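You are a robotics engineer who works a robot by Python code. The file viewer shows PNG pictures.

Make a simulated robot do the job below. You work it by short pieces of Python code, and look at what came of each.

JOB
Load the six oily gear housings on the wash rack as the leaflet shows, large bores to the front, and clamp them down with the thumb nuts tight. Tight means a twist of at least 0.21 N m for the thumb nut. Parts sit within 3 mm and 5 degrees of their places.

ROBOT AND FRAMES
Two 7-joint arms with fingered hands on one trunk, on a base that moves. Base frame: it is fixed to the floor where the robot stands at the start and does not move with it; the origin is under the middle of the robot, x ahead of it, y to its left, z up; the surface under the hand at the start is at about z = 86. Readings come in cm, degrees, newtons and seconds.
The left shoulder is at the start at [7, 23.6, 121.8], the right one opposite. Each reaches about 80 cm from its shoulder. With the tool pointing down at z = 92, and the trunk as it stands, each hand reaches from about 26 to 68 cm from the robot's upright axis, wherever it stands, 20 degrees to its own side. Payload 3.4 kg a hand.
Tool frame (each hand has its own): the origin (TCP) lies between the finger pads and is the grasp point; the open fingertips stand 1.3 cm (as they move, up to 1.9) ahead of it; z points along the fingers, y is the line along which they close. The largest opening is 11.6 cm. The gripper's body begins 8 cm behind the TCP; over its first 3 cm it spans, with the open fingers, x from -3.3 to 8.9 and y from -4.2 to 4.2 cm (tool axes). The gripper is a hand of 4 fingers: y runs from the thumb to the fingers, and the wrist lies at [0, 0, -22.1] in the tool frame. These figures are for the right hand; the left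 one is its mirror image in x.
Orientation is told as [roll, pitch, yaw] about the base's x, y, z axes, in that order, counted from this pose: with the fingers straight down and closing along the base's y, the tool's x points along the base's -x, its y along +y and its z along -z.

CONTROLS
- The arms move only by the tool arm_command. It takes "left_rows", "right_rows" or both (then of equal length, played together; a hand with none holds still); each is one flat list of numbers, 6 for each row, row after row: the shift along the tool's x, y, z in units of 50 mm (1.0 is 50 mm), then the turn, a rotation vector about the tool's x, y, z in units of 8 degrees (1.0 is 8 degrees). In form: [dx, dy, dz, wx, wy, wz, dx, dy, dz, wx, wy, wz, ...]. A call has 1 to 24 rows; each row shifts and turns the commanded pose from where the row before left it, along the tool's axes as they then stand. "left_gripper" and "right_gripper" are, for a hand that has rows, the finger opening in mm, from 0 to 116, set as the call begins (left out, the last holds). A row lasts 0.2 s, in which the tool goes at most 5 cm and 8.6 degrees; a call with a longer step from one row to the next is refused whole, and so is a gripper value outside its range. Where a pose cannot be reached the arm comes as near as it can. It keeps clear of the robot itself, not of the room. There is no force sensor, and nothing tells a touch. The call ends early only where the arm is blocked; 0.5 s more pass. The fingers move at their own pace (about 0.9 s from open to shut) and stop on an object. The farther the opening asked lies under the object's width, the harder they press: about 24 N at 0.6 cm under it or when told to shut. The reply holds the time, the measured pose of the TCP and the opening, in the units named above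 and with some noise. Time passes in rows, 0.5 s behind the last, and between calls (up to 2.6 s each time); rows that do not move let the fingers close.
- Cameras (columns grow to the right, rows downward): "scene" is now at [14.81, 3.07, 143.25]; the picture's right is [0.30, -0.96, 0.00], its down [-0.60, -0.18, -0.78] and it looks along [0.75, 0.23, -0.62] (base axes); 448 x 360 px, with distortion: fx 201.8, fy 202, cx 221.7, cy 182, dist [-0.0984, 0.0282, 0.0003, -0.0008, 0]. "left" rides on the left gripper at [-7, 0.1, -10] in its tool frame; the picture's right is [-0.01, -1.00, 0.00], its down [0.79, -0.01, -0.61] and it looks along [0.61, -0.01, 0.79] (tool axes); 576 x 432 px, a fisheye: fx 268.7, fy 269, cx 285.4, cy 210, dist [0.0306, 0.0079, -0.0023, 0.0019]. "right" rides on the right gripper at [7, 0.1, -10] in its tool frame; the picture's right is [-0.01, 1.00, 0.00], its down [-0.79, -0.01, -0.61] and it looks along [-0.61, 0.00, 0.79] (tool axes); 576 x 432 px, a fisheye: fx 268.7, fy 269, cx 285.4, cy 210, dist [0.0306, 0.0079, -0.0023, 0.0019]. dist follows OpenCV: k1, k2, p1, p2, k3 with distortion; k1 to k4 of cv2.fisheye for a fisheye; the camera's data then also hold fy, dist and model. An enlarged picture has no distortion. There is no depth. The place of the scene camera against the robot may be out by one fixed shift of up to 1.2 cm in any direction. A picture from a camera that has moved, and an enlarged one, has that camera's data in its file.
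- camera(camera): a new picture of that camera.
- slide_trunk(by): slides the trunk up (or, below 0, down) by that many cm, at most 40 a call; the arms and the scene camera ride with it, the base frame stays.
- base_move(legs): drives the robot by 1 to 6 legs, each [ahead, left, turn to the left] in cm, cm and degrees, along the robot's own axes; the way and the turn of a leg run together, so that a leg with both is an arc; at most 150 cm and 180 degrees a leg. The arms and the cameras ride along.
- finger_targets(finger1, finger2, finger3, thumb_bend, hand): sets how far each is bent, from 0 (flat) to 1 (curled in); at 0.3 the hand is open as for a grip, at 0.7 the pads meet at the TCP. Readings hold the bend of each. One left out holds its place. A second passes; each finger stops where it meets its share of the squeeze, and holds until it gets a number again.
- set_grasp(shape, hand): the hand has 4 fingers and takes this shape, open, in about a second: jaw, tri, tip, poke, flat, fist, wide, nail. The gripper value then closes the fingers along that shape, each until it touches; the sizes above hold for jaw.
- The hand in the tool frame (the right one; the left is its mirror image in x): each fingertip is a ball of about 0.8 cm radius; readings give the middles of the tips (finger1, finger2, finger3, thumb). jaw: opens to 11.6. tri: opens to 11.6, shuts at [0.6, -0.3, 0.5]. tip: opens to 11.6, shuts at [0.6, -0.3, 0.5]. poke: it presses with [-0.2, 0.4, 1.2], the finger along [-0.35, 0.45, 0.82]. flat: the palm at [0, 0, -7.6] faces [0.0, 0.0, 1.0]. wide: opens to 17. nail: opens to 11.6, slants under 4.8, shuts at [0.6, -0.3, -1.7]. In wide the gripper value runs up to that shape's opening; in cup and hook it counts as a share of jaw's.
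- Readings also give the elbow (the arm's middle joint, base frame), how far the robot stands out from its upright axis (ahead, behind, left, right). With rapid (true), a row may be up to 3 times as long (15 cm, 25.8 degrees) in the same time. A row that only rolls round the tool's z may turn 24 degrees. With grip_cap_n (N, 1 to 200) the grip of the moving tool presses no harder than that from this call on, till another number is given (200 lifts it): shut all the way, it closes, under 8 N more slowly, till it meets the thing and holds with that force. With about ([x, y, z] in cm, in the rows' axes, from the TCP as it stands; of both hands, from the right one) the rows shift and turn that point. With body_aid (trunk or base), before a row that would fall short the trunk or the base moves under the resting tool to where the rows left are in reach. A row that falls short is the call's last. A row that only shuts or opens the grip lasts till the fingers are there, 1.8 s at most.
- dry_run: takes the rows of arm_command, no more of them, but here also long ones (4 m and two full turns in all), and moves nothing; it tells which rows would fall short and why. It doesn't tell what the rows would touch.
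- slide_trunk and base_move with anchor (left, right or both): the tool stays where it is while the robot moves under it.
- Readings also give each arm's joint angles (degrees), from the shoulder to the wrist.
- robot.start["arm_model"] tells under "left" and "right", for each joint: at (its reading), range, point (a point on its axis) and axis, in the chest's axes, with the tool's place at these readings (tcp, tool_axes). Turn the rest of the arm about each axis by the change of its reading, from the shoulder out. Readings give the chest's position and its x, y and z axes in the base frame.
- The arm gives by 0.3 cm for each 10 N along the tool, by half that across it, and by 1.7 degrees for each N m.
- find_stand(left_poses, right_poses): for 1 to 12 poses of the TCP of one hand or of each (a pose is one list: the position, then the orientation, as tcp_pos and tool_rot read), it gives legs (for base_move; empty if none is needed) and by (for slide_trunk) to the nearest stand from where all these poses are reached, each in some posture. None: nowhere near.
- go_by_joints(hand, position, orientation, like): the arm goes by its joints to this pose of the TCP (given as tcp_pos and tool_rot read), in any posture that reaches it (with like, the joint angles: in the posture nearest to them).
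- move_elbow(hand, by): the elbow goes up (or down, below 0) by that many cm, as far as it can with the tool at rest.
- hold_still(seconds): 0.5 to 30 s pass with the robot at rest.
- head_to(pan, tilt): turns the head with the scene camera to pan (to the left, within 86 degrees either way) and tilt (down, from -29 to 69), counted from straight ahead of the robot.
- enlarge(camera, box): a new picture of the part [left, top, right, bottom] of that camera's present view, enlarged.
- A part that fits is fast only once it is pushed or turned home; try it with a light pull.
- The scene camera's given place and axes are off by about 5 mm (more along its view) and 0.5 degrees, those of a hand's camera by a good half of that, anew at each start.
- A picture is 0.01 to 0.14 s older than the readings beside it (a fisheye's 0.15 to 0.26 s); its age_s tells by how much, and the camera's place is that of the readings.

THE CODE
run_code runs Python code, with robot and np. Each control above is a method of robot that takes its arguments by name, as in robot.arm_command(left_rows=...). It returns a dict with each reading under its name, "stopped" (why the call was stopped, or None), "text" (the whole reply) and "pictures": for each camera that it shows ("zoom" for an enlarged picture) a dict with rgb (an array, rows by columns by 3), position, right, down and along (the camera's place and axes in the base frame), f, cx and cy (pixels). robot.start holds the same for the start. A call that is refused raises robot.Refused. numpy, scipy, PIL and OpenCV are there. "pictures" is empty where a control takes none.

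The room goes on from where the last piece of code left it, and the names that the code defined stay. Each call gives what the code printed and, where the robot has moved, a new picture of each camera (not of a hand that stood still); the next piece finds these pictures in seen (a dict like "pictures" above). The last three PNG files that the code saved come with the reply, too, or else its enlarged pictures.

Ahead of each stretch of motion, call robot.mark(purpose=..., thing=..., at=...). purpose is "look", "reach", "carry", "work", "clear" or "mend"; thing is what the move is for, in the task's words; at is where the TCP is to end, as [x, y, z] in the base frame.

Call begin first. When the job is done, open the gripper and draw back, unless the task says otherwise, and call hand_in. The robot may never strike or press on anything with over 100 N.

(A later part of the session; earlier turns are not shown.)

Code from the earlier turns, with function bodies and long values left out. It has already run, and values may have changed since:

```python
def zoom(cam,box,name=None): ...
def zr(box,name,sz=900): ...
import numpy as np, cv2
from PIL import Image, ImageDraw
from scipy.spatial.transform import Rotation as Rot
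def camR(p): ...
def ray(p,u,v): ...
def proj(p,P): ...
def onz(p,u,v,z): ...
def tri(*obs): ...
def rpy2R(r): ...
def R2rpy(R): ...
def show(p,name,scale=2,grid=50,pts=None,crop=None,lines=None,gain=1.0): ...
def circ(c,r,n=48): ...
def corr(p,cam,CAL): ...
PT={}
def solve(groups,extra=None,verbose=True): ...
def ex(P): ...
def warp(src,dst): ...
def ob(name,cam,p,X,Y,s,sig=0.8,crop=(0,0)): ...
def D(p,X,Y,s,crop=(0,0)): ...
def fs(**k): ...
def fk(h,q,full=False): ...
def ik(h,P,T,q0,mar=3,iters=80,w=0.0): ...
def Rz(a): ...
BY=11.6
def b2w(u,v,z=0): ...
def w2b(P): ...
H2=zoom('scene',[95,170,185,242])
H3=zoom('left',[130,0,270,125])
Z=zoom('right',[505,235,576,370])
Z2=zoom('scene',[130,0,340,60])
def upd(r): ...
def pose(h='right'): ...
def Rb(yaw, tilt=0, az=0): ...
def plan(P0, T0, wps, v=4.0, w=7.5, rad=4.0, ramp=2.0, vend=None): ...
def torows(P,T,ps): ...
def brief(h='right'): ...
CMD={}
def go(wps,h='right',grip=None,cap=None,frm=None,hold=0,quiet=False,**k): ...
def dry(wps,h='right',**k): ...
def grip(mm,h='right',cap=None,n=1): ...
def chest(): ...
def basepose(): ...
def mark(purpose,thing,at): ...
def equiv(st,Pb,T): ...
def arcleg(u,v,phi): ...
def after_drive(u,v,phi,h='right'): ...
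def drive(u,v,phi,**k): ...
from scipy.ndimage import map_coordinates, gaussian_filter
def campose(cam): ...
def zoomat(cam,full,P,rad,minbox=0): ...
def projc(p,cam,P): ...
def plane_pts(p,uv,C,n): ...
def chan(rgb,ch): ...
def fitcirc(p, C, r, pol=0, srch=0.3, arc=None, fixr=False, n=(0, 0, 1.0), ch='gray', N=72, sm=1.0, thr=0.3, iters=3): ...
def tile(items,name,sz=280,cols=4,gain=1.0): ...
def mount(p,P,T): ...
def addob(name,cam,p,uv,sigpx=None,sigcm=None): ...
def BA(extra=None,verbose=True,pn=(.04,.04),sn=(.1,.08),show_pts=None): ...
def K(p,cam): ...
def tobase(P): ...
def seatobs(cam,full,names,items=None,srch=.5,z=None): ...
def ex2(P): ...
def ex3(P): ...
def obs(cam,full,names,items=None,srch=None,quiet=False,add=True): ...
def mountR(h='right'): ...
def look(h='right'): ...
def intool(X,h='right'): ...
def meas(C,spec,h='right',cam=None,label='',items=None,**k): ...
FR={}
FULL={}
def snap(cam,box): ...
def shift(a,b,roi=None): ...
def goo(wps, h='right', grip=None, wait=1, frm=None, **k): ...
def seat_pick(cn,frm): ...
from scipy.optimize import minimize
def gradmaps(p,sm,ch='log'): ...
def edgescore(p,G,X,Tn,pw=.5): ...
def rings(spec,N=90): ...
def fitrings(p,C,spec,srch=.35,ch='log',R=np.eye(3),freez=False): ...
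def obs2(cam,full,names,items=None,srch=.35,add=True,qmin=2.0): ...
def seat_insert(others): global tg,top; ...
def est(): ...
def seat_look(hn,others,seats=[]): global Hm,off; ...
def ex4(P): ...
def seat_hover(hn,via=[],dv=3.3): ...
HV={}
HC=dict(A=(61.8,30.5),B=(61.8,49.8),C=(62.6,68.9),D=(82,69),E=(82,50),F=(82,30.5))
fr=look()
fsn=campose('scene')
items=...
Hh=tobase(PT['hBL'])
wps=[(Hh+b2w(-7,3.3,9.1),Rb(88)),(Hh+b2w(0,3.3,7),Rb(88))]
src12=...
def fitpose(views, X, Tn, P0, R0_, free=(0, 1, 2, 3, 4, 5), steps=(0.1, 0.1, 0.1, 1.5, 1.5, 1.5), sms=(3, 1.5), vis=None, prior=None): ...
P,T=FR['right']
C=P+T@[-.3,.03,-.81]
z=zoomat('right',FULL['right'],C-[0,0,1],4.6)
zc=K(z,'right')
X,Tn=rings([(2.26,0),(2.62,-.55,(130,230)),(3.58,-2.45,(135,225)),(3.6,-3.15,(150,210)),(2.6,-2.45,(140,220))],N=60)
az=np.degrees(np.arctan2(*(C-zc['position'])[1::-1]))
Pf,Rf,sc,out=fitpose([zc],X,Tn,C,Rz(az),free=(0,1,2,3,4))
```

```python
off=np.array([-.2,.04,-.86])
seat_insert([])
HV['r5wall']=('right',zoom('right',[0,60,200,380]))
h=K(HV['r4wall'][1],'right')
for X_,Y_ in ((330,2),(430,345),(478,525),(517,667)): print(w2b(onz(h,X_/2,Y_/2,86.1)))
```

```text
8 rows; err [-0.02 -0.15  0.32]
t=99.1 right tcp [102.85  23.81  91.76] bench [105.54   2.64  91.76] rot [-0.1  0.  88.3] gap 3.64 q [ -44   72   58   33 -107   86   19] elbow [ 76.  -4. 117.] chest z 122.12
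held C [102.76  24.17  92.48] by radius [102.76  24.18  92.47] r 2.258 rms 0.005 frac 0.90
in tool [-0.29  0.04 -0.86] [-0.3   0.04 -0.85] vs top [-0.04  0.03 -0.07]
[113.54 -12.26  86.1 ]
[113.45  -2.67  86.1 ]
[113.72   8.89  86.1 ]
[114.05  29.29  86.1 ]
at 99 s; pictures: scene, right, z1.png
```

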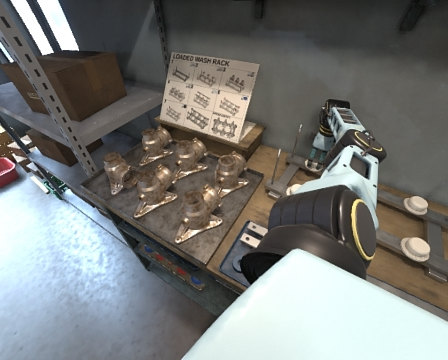

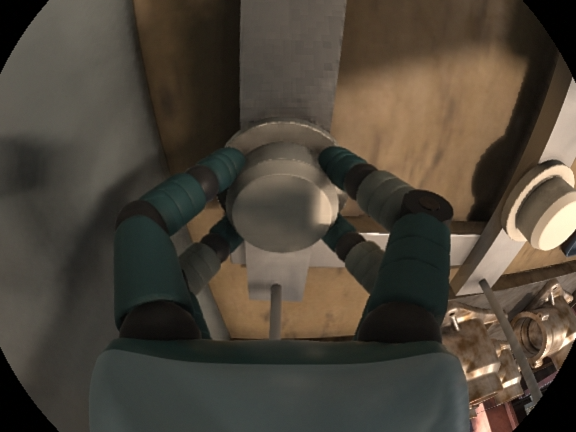

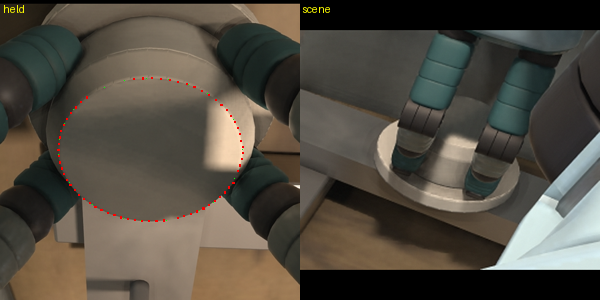

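```python
W1=zoom('scene',[235,0,305,50]); show(W1,'z1.png',2.4,gain=1.8)
W2=zoom('scene',[375,0,448,50]); show(W2,'z2.png',2.4,gain=1.8)
show(Z2,'z3.png',4,crop=(30,60,310,170),gain=1.8,grid=20)
```

```text
at 99 s; pictures: z1.png, z2.png, z3.png
```

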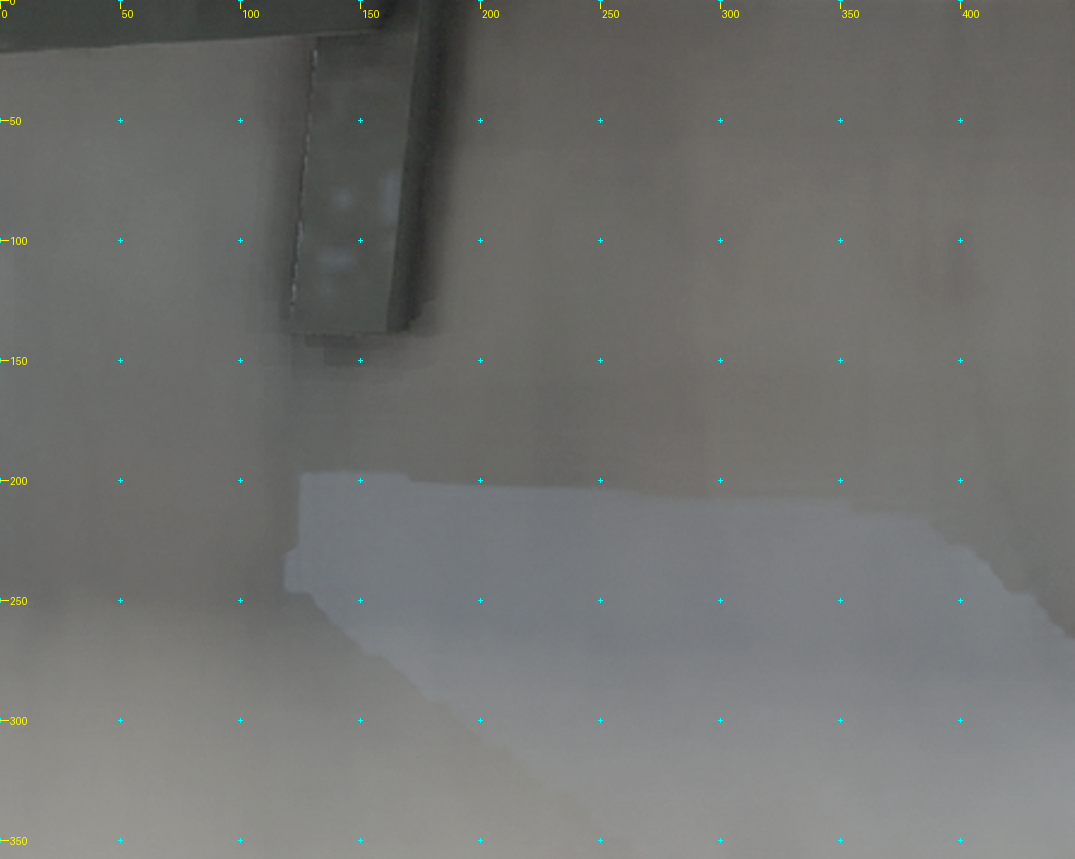

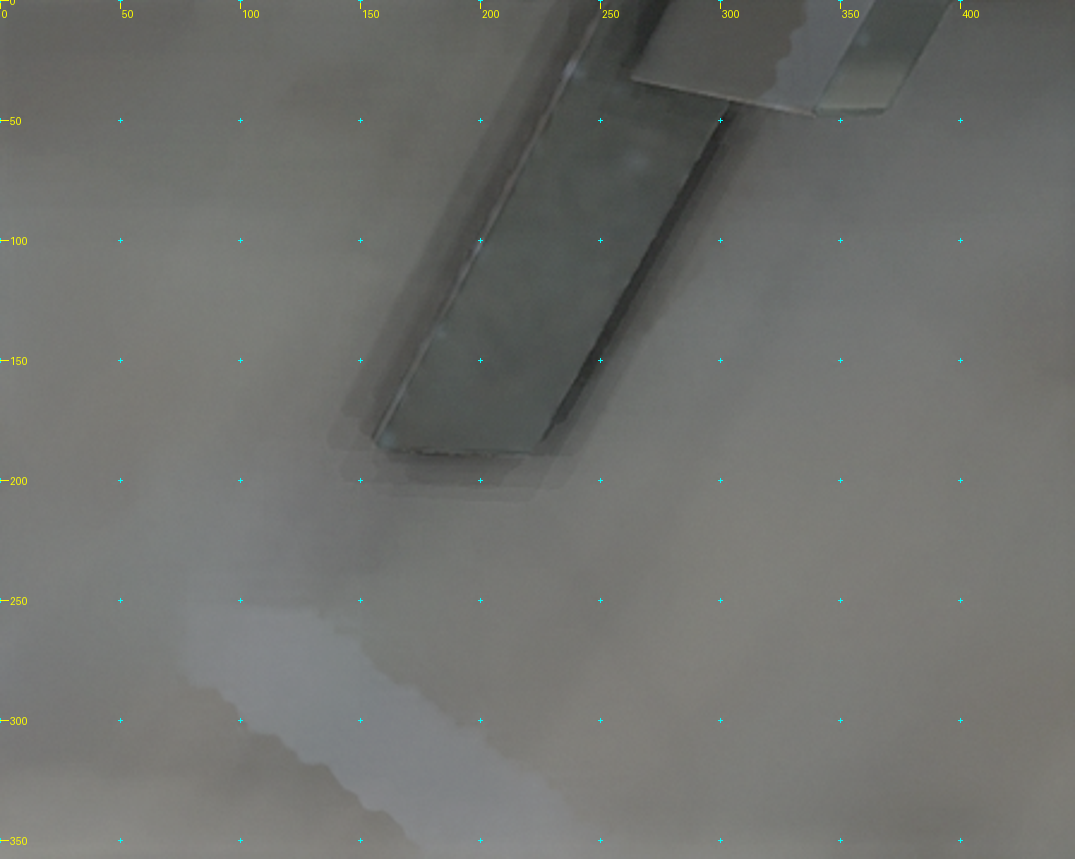

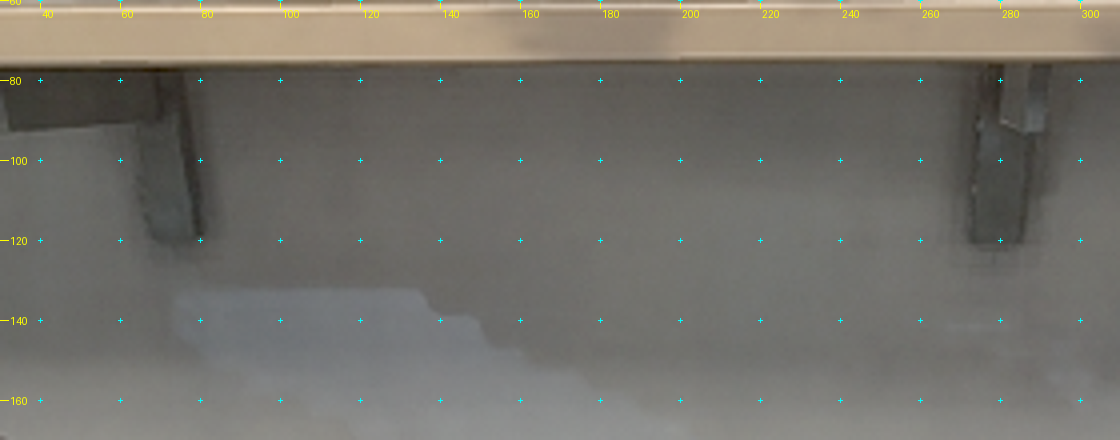

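```python
BA(ex4,pn=(.1,.07),sn=(.03,.02),show_pts=['hBL','cFL'])
z2=K(Z2,'scene'); w1=K(W1,'scene'); w2=K(W2,'scene'); zc=K(Z,'right')
for a in ([D(w1,291,331,2.4),D(z2,147,242,4,(30,60)),D(zc,1065,796,2)],[D(w1,387,331,2.4),D(z2,195,241,4,(30,60)),D(zc,1012,798,2)],[D(w2,383,450,2.4),D(z2,968,243,4,(30,60))],[D(w2,815,114,2.4),D(z2,1024,133,4,(30,60))]):
    P,e=tri(*a); print(w2b(P),e)
def rect(p,u,vr,zr,res=.1):
    v,z=np.meshgrid(np.arange(*vr,res),np.arange(*zr,res)[::-1]); X=np.c_[np.full(v.size,u),v.ravel(),z.ravel()]@Rz(BY).T
    q=(proj(p,X)-.5).reshape(*v.shape,2).astype(np.float32); return cv2.remap(p['rgb'],q[...,0],q[...,1],cv2.INTER_LINEAR)
a=K(HV['r4wall'][1],'right'); b=K(HV['r5wall'][1],'right')
def hp(im):
    g=np.log(im.astype(float).mean(2)+5); return gaussian_filter(g,2)-gaussian_filter(g,7)
for u in np.arange(113,119.1,.5):
    A=rect(a,u,(-8,4),(87,95)); B=rect(b,u,(-8,4),(87,95)); m=cv2.erode(((A.min(2)>0)&(B.min(2)>0)).astype(np.uint8),np.ones((25,25)))>0
    x,y=hp(A)[m],hp(B)[m]; print(u,m.sum(),round(np.corrcoef(x,y)[0,1],3))
A=rect(a,115,(-15,25),(82,104)); B=rect(b,115,(-15,25),(82,104))
im=np.vstack([A,B]).astype(float); Image.fromarray(np.clip((im-50)*4,0,255).astype(np.uint8)).resize((800,880)).save('z1.png')
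```

```text
cost 27.9 n 141 right [ 0.16 -0.16 -0.41 -0.04 -0.09  0.16] +- [0.08 0.13 0.17 0.06 0.07 0.06]
stands {0: [-0.0, 0.0, -0.0], 1: [0.0, 0.0, -0.0], 2: [-0.01, -0.0, 0.0], 3: [0.0, -0.0, 0.0]}
pose noise rms [0.05 0.06 0.04 0.02 0.01 0.02] last [ 0.   -0.04  0.01  0.    0.01 -0.03]
hBL [102.8   24.1   89.41] bench [105.55   2.94  89.41] +- [0.09 0.09 0.21]
cFL [83.37 22.11 92.67] bench [86.11  4.9  92.67] +- [0.09 0.09 0.22]
[114.66  38.61 135.82] [0.096, 0.179, 0.117]
[114.89  36.13 135.89] [0.063, 0.156, 0.171]
[108.9   -4.8  136.27] [0.017, 0.017]
[ 94.38  -5.79 140.96] [0.01, 0.01]
113.0 9308 -0.246
113.5 9308 0.287
114.0 9228 -0.019
114.5 9125 -0.067
115.0 8999 -0.073
115.5 8890 -0.169
116.0 8746 -0.099
116.5 8605 -0.019
117.0 8441 -0.011
117.5 8293 -0.055
118.0 8111 -0.073
118.5 7931 -0.058
119.0 7729 -0.02
at 99 s; pictures: z1.png
```

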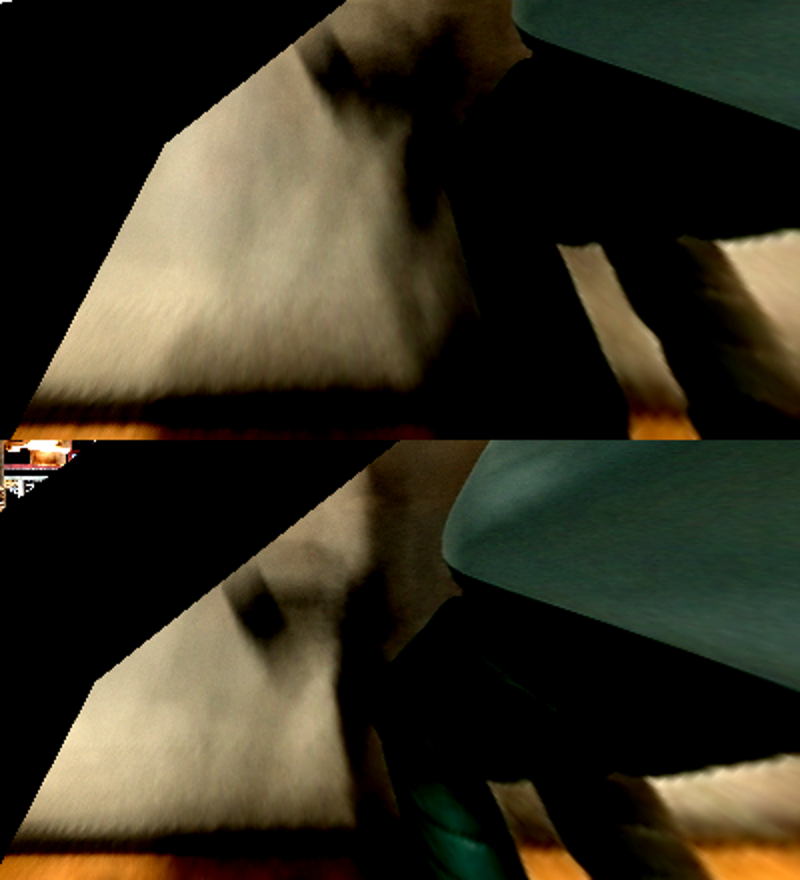

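```python
show(HV['s3A'][1],'z1.png',2.4); show(HV['s2A'][1],'z2.png',2.4); show(HV['r1A'][1],'z3.png',2)
```

```text
at 99 s; pictures: z1.png, z2.png, z3.png
```

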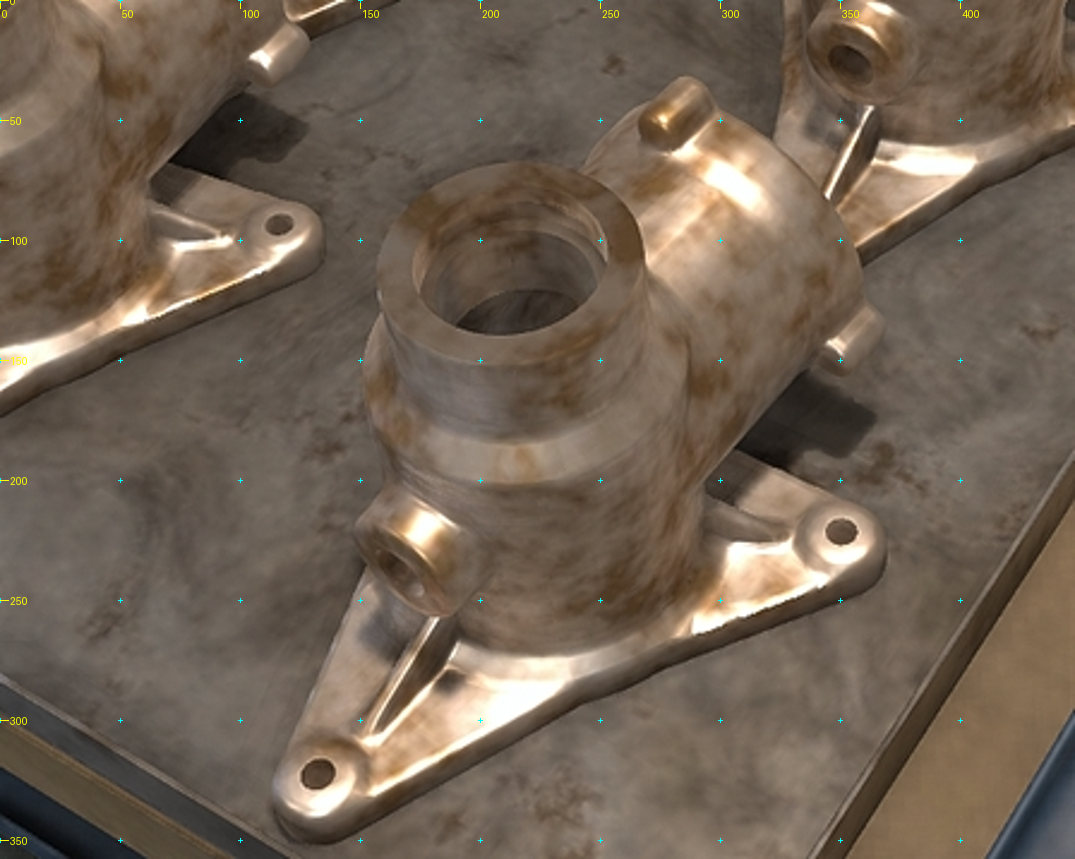

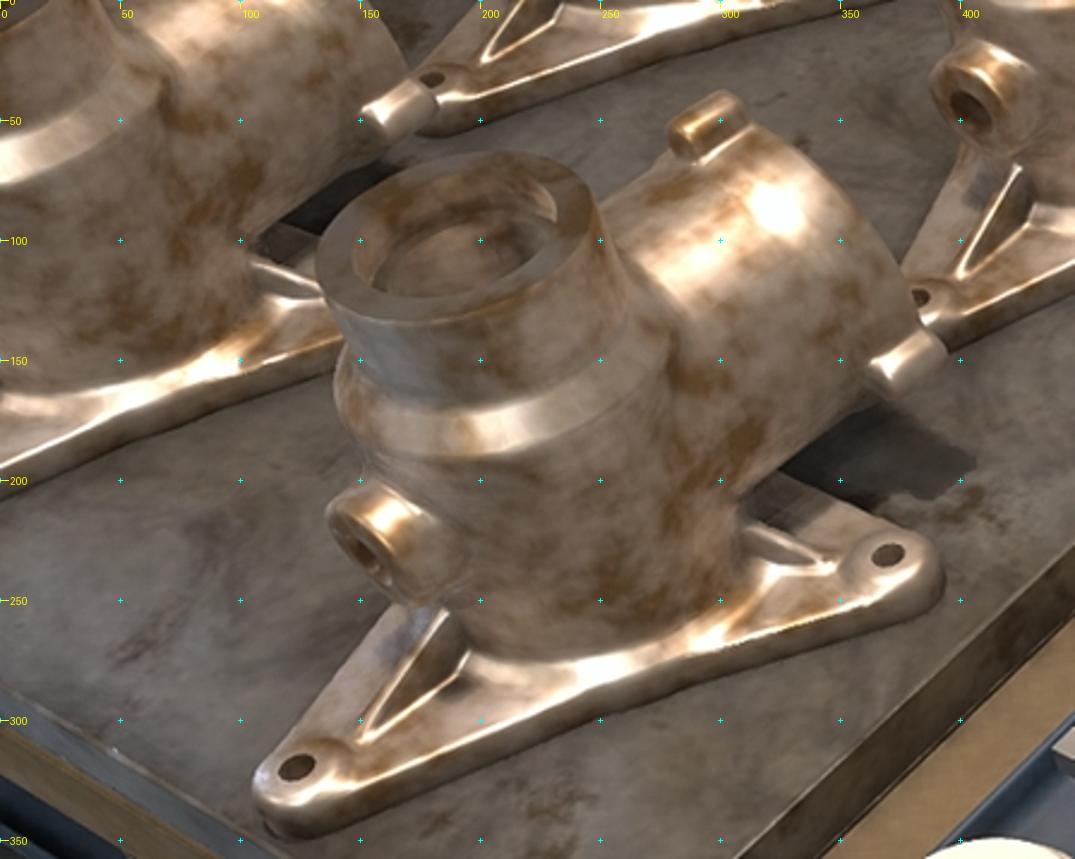

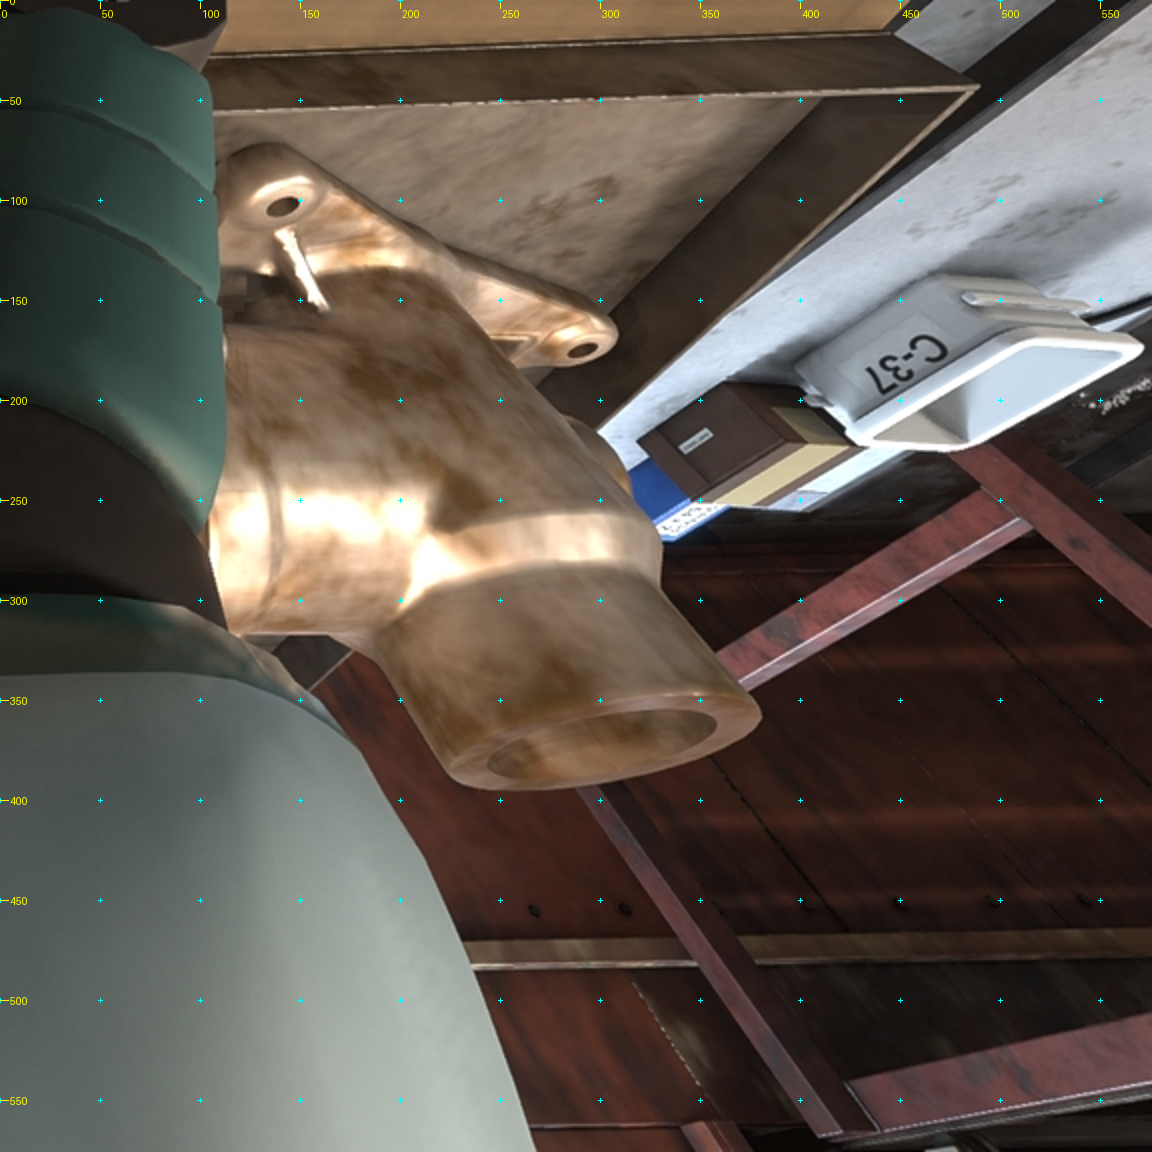

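```python
KV=lambda k:K(HV[k][1],HV[k][0])
s3,s2,r1=KV('s3A'),KV('s2A'),KV('r1A'); h2=K(H2,'scene'); h3=K(H3,'left')
At,e1=tri(D(s3,318,773,2.4),D(s2,296,767,2.4),D(r1,583,350,2),D(h2,595,759,2.4),D(h3,833,990,2))
Ar,e2=tri(D(s3,841,531,2.4),D(s2,887,555,2.4),D(r1,283,207,2),D(h2,958,472,2.4),D(h3,1000,138,2))
print('tail',w2b(At),e1,'right',w2b(Ar),e2)
C0,e=tri(D(s3,511,263,2.4),D(s2,459,236,2.4),D(r1,603,742,2),D(h2,652,296,2.4)); print(w2b(C0),e)
items=[]; obsl=[]
for nm,p in (('s3',s3),('s2',s2),('r1',r1),('h2',h2),('h3',h3)):
    f=fitcirc(p,C0,3.1,srch=.3,ch='log'); g=fitcirc(p,C0,2.2,srch=.25,ch='log'); items.append((p,[f,g],nm)); print(nm,f['C']-C0,f['r'],f['frac'],g['C']-C0,g['r'],g['frac']); obsl.append((p,*f['uv']))
tile(items,'z1.png',400,3)
Ac,e=tri(*obsl[:4]); print('neck',w2b(Ac),e, 'tail',w2b(At-Ac),'right',w2b(Ar-Ac))
print('lug',w2b(tri(D(s3,690,78,2.4),D(s2,725,92,2.4),D(h2,748,161,2.4))[0]-Ac))
print('tail tip',w2b(onz(r1,618/2,338/2,At[2]-.4)-Ac),w2b(onz(h3,843/2,1035/2,At[2]-.4)-Ac))
```

```text
tail [52.48 31.   87.44] [0.018, 0.071, 0.051, 0.095, 0.033] right [64.74 23.63 87.48] [0.019, 0.065, 0.081, 0.057, 0.043]
[61.19 30.2  98.01] [0.053, 0.013, 0.031, 0.045]
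s3 [-0.02  0.07  0.  ] 3.078949285947096 0.7083333333333334 [0.03 0.11 0.  ] 2.253307941595369 0.7361111111111112
s2 [-0.01  0.14  0.  ] 3.037290056699704 0.7777777777777778 [-0.01  0.12  0.  ] 2.243746698910425 0.7083333333333334
r1 [-0.09  0.29  0.  ] 3.137538451362727 0.6944444444444444 [-0.2   0.38  0.  ] 2.2674827962868114 0.7083333333333334
h2 [0.05 0.04 0.  ] 3.1170579161583767 0.5972222222222222 [ 0.12 -0.    0.  ] 2.14370926210427 0.6666666666666666
h3 [0.02 0.15 0.  ] 3.0535286987386305 0.8194444444444444 [0.01 0.17 0.  ] 2.2417085140036788 0.7638888888888888
neck [61.23 30.3  98.01] [0.051, 0.046, 0.084, 0.072] tail [ -8.75   0.69 -10.57] right [  3.51  -6.67 -10.54]
lug [ 8.18  0.4  -1.53]
tail tip [-10.12   0.74 -10.97] [ -9.82   0.95 -10.97]
at 99 s; pictures: z1.png
```

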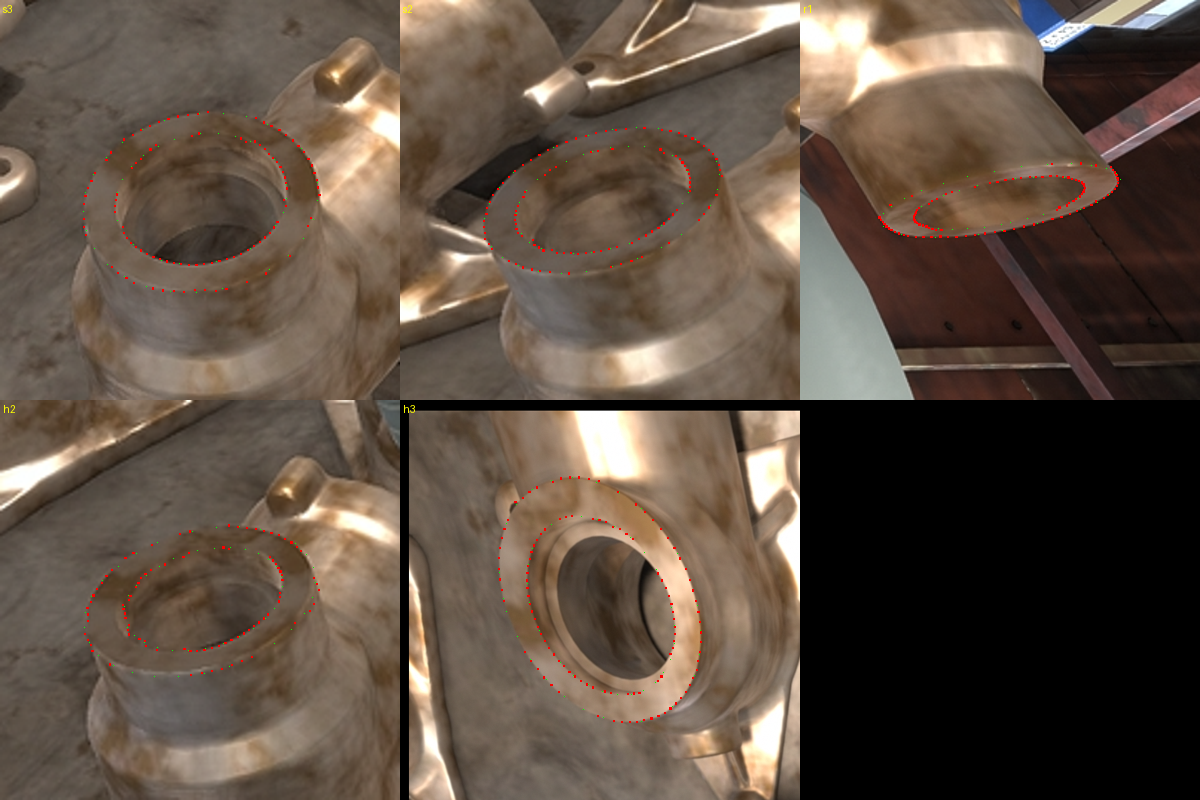

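```python
W3=zoom('scene',[247,2,272,24]); show(W3,'z1.png',2.4,gain=2.0)
def onplane(p,X,Y,s,k,val):
    o,d=ray(p,X/s,Y/s); o=w2b(o); d=w2b(d); return o+d*(val-o[k])/d[k]
print(w2b(w1['position']))
for X,Y in ((387,331),(408,329),(420,318),(415,60),(435,60)): print(onplane(w1,X,Y,2.4,1,36.13))
W4=zoom('scene',[245,115,285,155]); show(W4,'z2.png',2.4,gain=1.6)
W5=zoom('right',[195,280,255,345]); show(W5,'z3.png',2,gain=1.8)
```

```text
[ 32.97   4.02 142.4 ]
[114.72  36.13 135.91]
[116.04  36.13 135.86]
[116.74  36.13 136.01]
[114.64  36.13 140.45]
[115.85  36.13 140.43]
at 99 s; pictures: z1.png, z2.png, z3.png
```

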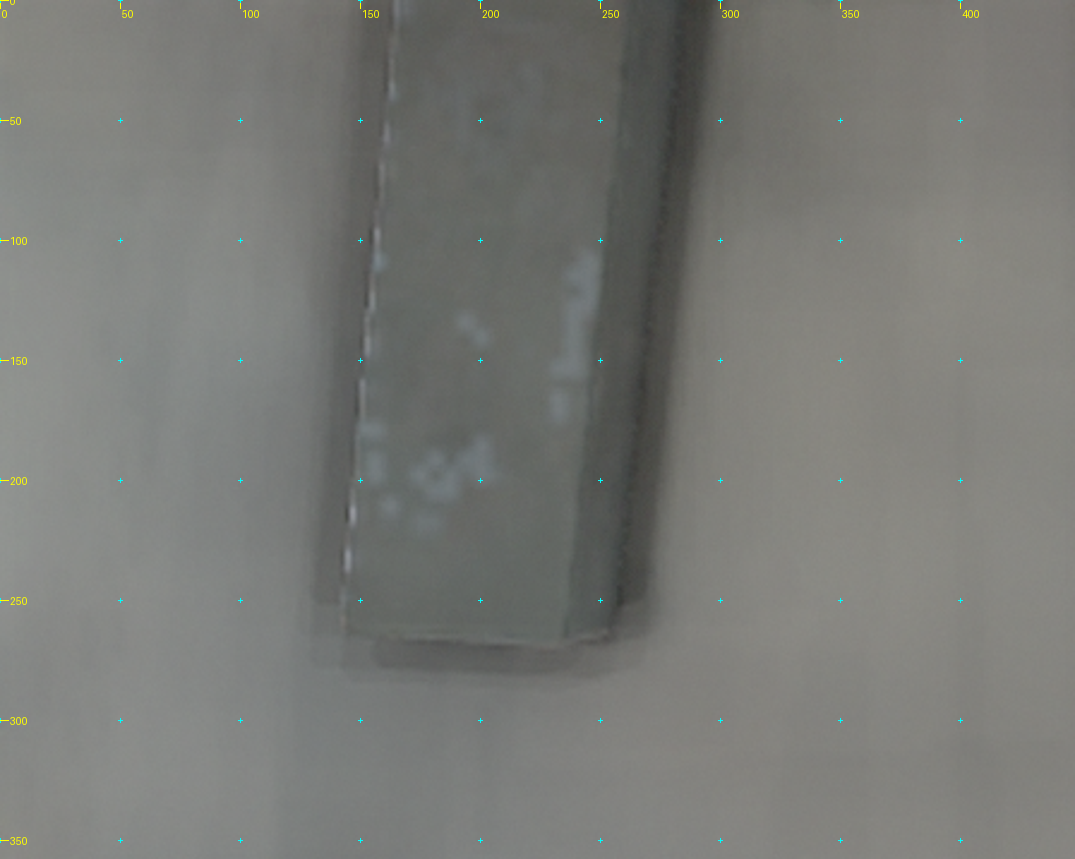

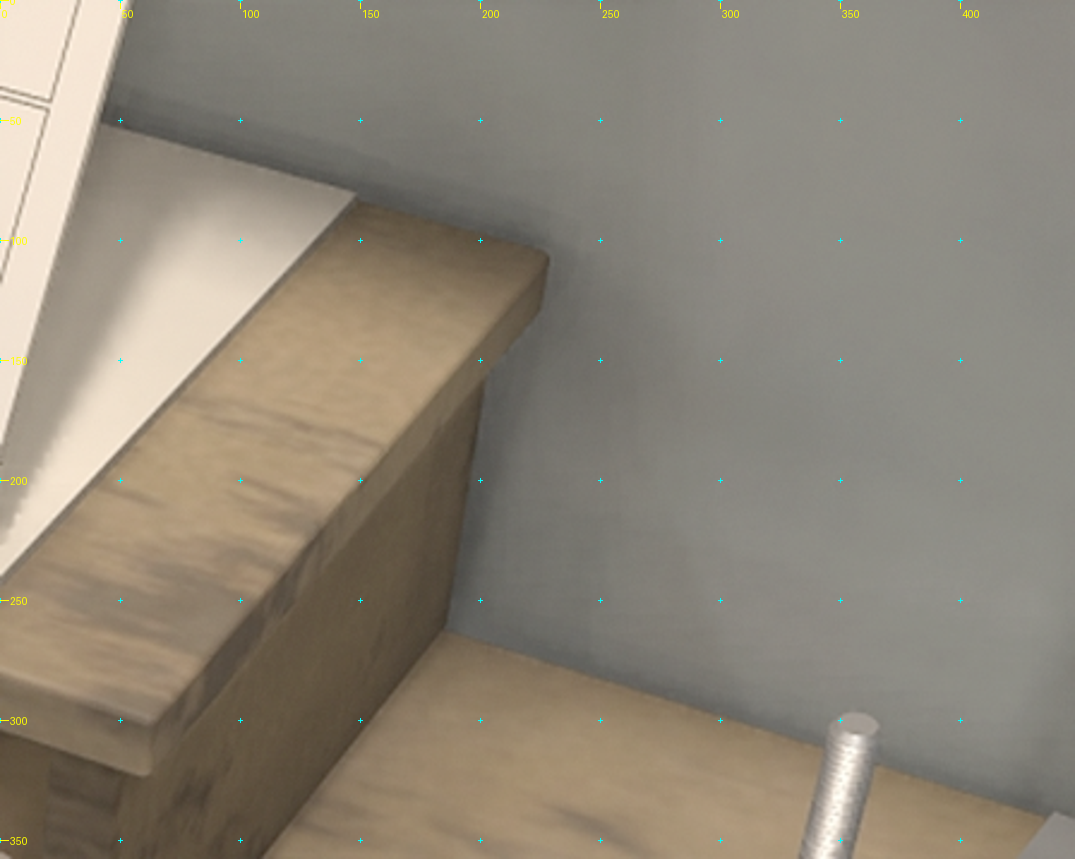

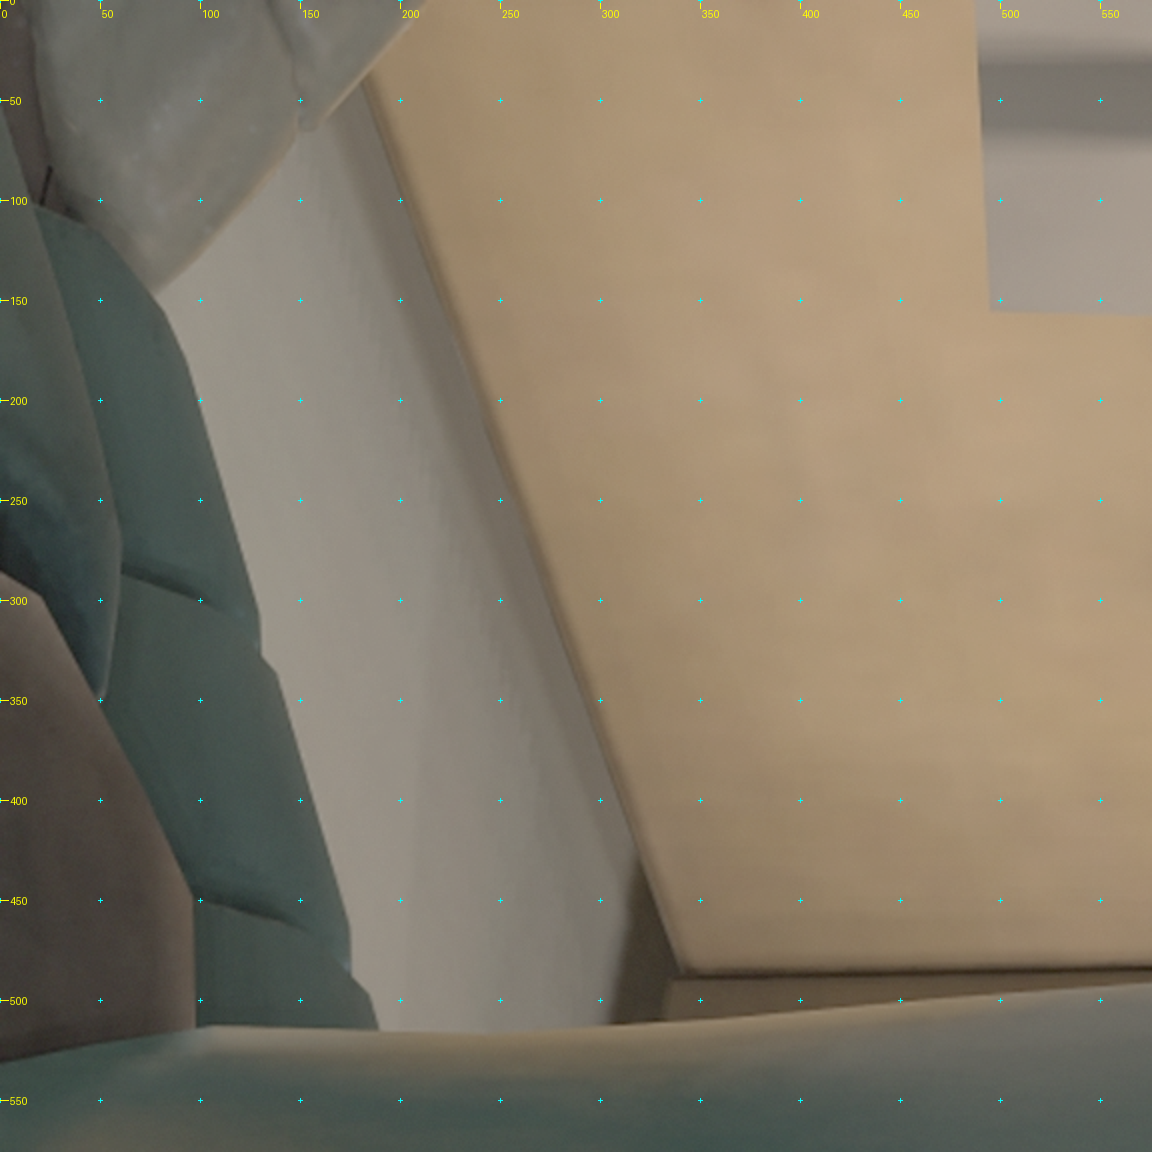

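```python
src13='''
HOLE={'t':np.array([-8.78,0,-10.55]),'r':np.array([4.02,-6.37,-10.55]),'l':np.array([4.02,6.37,-10.55])}
def hmodel(holes='trl',N=72):
    X,Tn=rings([(3.07,0),(2.25,0)],N)
    for k in holes:
        x,t=rings([(.42,0)],36); X=np.vstack([X,x+HOLE[k]]); Tn=np.vstack([Tn,t])
    return X,Tn
def findhole(p,C,srch=1.2,r=.42):
    return fitrings(p,C,[(r,0)],srch=srch)
'''
open('geo.py','a').write(src13); exec(src13)
HP={}; items=[]
guess=dict(A=(61.2,30.3,-4.5),B=(61.3,49.6,3),C=(62,68.5,-90),D=(81.5,69,0),E=(81.5,49.5,0),F=(81.5,30.5,0))
for k,(u,v,yw) in guess.items():
    p=KV('s3'+k); p2=KV('s2'+k)
    f=fitrings(p,b2w(u,v,98.0),[(3.07,0),(2.25,0)],srch=1.3); f2=fitrings(p2,f['C'],[(3.07,0),(2.25,0)],srch=.5)
    C=f['C']; ys=[]; fs_=[f]
    for hk in ('r' if k=='C' else 'tr'):
        g=findhole(p,C+Rz(BY+yw)@HOLE[hk],srch=1.3); d=w2b(g['C']-C); fs_.append(g)
        ys.append((hk,round(np.degrees(np.arctan2(d[1],d[0])-np.arctan2(HOLE[hk][1],HOLE[hk][0])+np.pi)%360-180,1),round(np.hypot(*d[:2]),2),round(g['score'],1)))
    print(k,w2b(C),f2['C']-C,round(f['score'],2),ys); HP[k]=(C,ys); items.append((p,fs_,k))
tile(items,'z1.png',400,3)
```

```text
A [61.2  30.29 98.  ] [0.   0.08 0.  ] 1.6 [('t', np.float64(-4.2), np.float64(8.79), np.float64(4.1)), ('r', np.float64(-4.6), np.float64(7.57), np.float64(3.8))]
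B [61.33 49.33 98.  ] [-0.03  0.07  0.  ] 1.41 [('t', np.float64(2.9), np.float64(8.84), np.float64(3.2)), ('r', np.float64(1.9), np.float64(7.56), np.float64(3.1))]
C [62.04 68.21 98.  ] [-0.04  0.03  0.  ] 1.81 [('r', np.float64(-92.2), np.float64(7.6), np.float64(3.6))]
D [81.48 68.24 98.  ] [-0.04  0.07  0.  ] 1.8 [('t', np.float64(3.9), np.float64(8.84), np.float64(3.3)), ('r', np.float64(3.0), np.float64(7.57), np.float64(3.3))]
E [81.39 49.24 98.  ] [-0.04  0.01  0.  ] 1.49 [('t', np.float64(6.3), np.float64(8.57), np.float64(1.7)), ('r', np.float64(-4.1), np.float64(7.56), np.float64(3.1))]
F [81.22 30.18 98.  ] [0.01 0.07 0.  ] 1.71 [('t', np.float64(-8.6), np.float64(8.23), np.float64(1.2)), ('r', np.float64(1.4), np.float64(7.57), np.float64(3.7))]
at 99 s; pictures: z1.png
```

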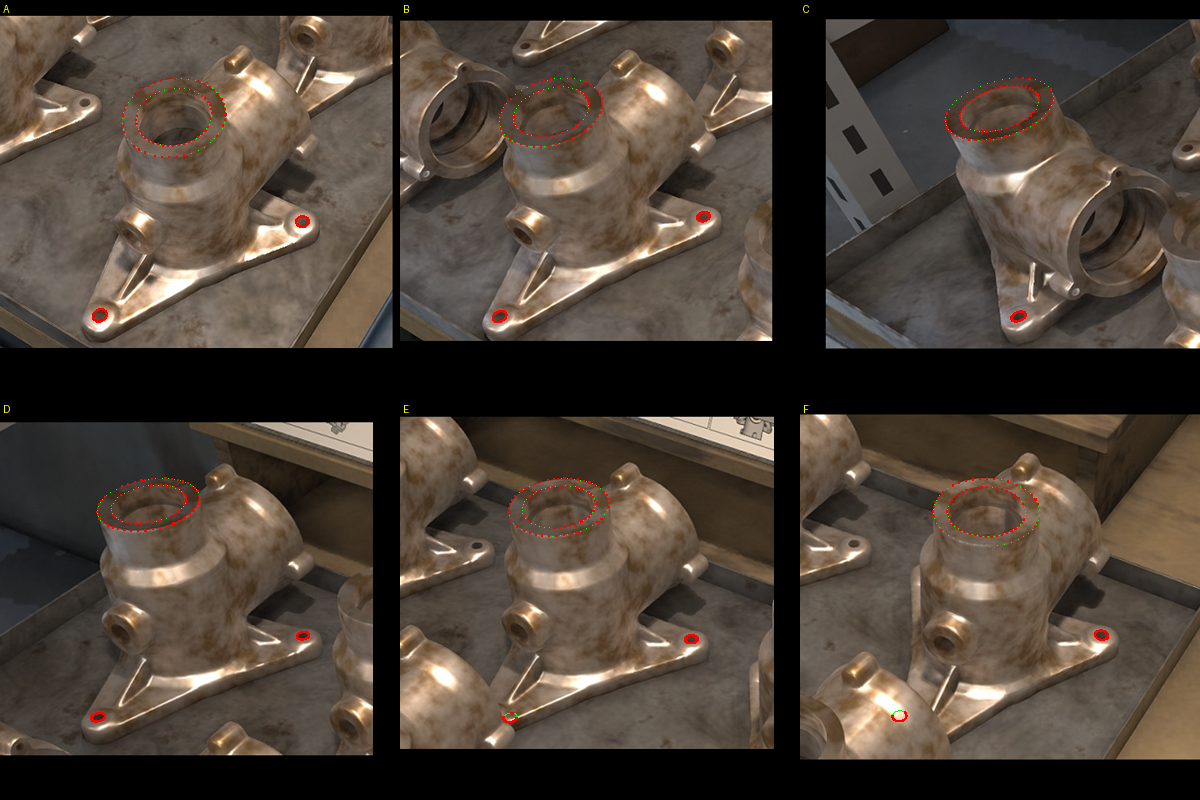

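```python
src14='''
def cyl(Q,c,ax,r,h0,h1):
    d=Q-c; t=d@ax; rho=np.linalg.norm(d-t[:,None]*ax,axis=1); a=rho-r; b=np.maximum(h0-t,t-h1)
    return np.minimum(np.maximum(a,b),0)+np.hypot(np.maximum(a,0),np.maximum(b,0))
def caps(Q,a,b,r):
    a=np.array(a,float); b=np.array(b,float); t=np.clip((Q-a)@(b-a)/((b-a)@(b-a)),0,1); return np.linalg.norm(Q-a-t[:,None]*(b-a),axis=1)-r
def boxd(Q,lo,hi):
    d=np.maximum(np.array(lo)-Q,Q-np.array(hi)); return np.linalg.norm(np.maximum(d,0),axis=1)+np.minimum(d.max(1),0)
EZ=np.array([0,0,1.]); EX=np.array([1.,0,0])
def hsd(L):
    ft=[(-8.78,0,-10.95),(4.02,6.37,-10.95),(4.02,-6.37,-10.95)]
    ds=[cyl(L,np.zeros(3),EZ,3.07,-3,0),cyl(L,np.zeros(3),EZ,3.8,-11.55,-2.9),cyl(L,np.array([0,0,-5.9]),EX,3.7,0,8.8),cyl(L,np.array([0,0,-5.9]),EX,4.5,6.8,8.8),cyl(L,np.array([0,0,-5.9]),EX,1.4,-5.2,0)]
    for i in range(3): ds.append(np.maximum(caps(L*[1,1,0],np.array(ft[i])*[1,1,0],np.array(ft[(i+1)%3])*[1,1,0],1.25),np.abs(L[:,2]+11.05)-.55))
    return np.min(ds,axis=0)
_g=np.mgrid[-11:10:.5,-8:8.1:.5,-11.55:.1:.5].reshape(3,-1).T; _d=hsd(_g); HPTS=_g[(_d<=0.02)&(_d>-.5)][::3]
def handpts(gap,h='right'):
    y=gap/2+.8; S=[]
    for sx in (1,-1):
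        for sy in (1,-1):
            k=np.array([sx*1.9,sy*(4.1+y*.38),-4.6]); t=np.array([sx*1.9,sy*y,.5]); b=np.array([sx*1.9,sy*2.8,-9])
            for f in np.linspace(0,1,6): S.append([*(t+(k-t)*f),.85+.55*f]); S.append([*(k+(b-k)*f),1.4])
    for x in (-2,0,2):
        for yy in (-2.9,0,2.9):
            for z in (-9,-11): S.append([x,yy,z,1.4])
    for x in (4.5,7):
        for z in (-9.7,-11.5): S.append([x,0,z,2.0])
    for z in (-14,-17,-20): S.append([0,0,z,4.4])
    S.append([0,0,-22.1,6]); S=np.array(S)
    if h=='left': S[:,0]*=-1
    return S
def obst(Q,skip=()):
    B=Q@Rz(BY); d={}
    for k in ('FL','BL','FR','BR'):
        d['stud'+k]=cyl(Q,PT['s'+k]*[1,1,0],EZ,.4,89,104.8)
    for k in ('FL','BL','FR','BR','FM','BM'):
        c=PT['h'+k]; d['seat'+k]=np.minimum(cyl(Q,c,EZ,2.62,0,3.25),cyl(Q,c,EZ,3.6,0,.8))
    for k,(c,yw) in HOUS.items(): d[k]=hsd((Q-c)@Rz(BY+yw))
    d['wall']=116-B[:,0]; d['kit']=boxd(B,(51,-47,80),(70,16,89.3)); d['rim']=np.maximum(boxd(B,(50,18.5,80),(92.5,80,88.7)),-boxd(B,(50.5,19,70),(92,79.5,99)))
    d['box']=boxd(B,(93.3,27.8,80),(114,68,95.8)); d['leaflet']=np.maximum(boxd(B,(94.5,32,95),(114,66,126)),(94.5+(B[:,2]-96)*.25)-B[:,0])
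    d['shelf']=np.minimum(boxd(B,(88,-70,144.3),(116,120,148)),np.minimum(boxd(B,(94,-7,140.8),(116,-4,145)),boxd(B,(94,36,140.8),(116,39,145))))
    d['rail']=boxd(B,(79,-46,80),(110,17,89.55))
    for k,(a,b) in BARS.items(): d[k]=caps(Q,a,b,1.5)
    return {k:v for k,v in d.items() if k not in skip}
def check(wps,gap,load=None,skip=(),lskip=(),frm=None,h='right',lim=3.,**k):
    P,T=frm if frm is not None else CMD[h]; k=dict(k); k['v']=1.; k['w']=2.; ps=plan(P,T,[w[:2] for w in wps],**k); S=handpts(gap,h); best={}
    for p,t in ps:
        for nm,v in obst(S[:,:3]@t.T+p,skip).items():
            m=(v-S[:,3]).min()
            if m<best.get('hand-'+nm,(99,))[0]: best['hand-'+nm]=(m,w2b(p).round(0))
        if load is not None:
            for nm,v in obst(load@t.T+p,tuple(skip)+tuple(lskip)).items():
                m=v.min()
                if m<best.get('load-'+nm,(99,))[0]: best['load-'+nm]=(m,w2b(p).round(0))
    print('clearance:',{k:(round(float(v[0]),1),v[1].tolist()) for k,v in best.items() if v[0]<lim})
'''
open('geo.py','a').write(src14); exec(src14)
BARS={}
HOUS={k:(HP[k][0]+[-.01,.03,0],y) for k,y in dict(A=-4.4,B=2.4,C=-92,D=3.4,E=-4,F=1.6).items()}
RY=np.degrees(np.arctan2(*w2b(PT['hBL']-PT['hBR']+PT['hFL']-PT['hFR'])[1::-1]))-90; print('rack yaw',RY)
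for k in ('FL','BL','FR','BR'): print(k,w2b(PT['s'+k]))
C,yw=HOUS['A']; P,T=CMD['right']
wps=[(P+[0,0,6],None,3),(b2w(80,3.5,101),Rb(110)),(b2w(69,19,102.5),Rb(150)),(C+[0,0,4],Rb(180+yw))]
check(wps,7.2); r=dry(wps+[(C+[0,0,-1.1],Rb(180+yw))])
```

```text
rack yaw -5.735078135437675
FL [87.17 14.32 89.49]
BL [106.54  12.37  89.5 ]
FR [ 81.53 -41.39  89.5 ]
BR [100.75 -43.38  89.5 ]
clearance: {'hand-seatBL': (0.6, [106.0, 3.0, 92.0]), 'hand-A': (2.7, [62.0, 29.0, 102.0]), 'hand-rail': (0.8, [106.0, 3.0, 92.0])}
20 rows: every row is in reach
right fingertips at the last pose, as now bent (base frame): [[56.1, 40.1, 96.1], [52.3, 39.7, 96.1], [51.7, 44.6, 96.1], [55.5, 44.9, 96.2]]
at 99 s; pictures: scene
```

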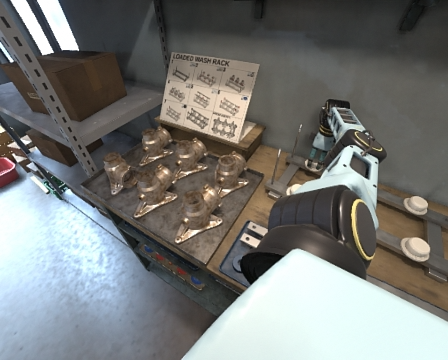

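```python
mark('reach','gear housing',C+[0,0,-1.1])
goo(wps,grip=72,rad=5)
fr=look(); items=[]
NECK=[(3.07,0),(2.25,0)]
z=zoomat('right',fr,C,4.2); f=fitrings(K(z,'right'),C,NECK,srch=.4); print('neck',f['C']-C,intool(f['C']),f['score']); items.append((z,f,'neck'))
for hk in 'rl':
    X=C+Rz(BY+yw)@HOLE[hk]; z=zoomat('right',fr,X,2); g=findhole(K(z,'right'),X,.6); print(hk,Rz(-BY-yw)@(g['C']-f['C']),g['score']); items.append((z,g,hk))
tile(items,'z1.png',400,3)
```

```text
20 rows; err [-0.11 -0.16 -0.29]
t=105.2 right tcp [ 53.74  41.85 101.71] bench [ 61.06  30.19 101.71] rot [  -0.2    0.1 -184.4] gap 7.28 q [-51  94  53 125 -87  90  40] elbow [ 76.   4. 124.] chest z 122.49
neck [-0.06 -0.19  0.  ] [0.1  0.13 3.85] 2.292564833466588
r [  4.04  -6.38 -10.55] 3.6333489234118246
l [  4.03   6.44 -10.55] 3.8309081227920907
at 105 s; pictures: scene, right, z1.png
```

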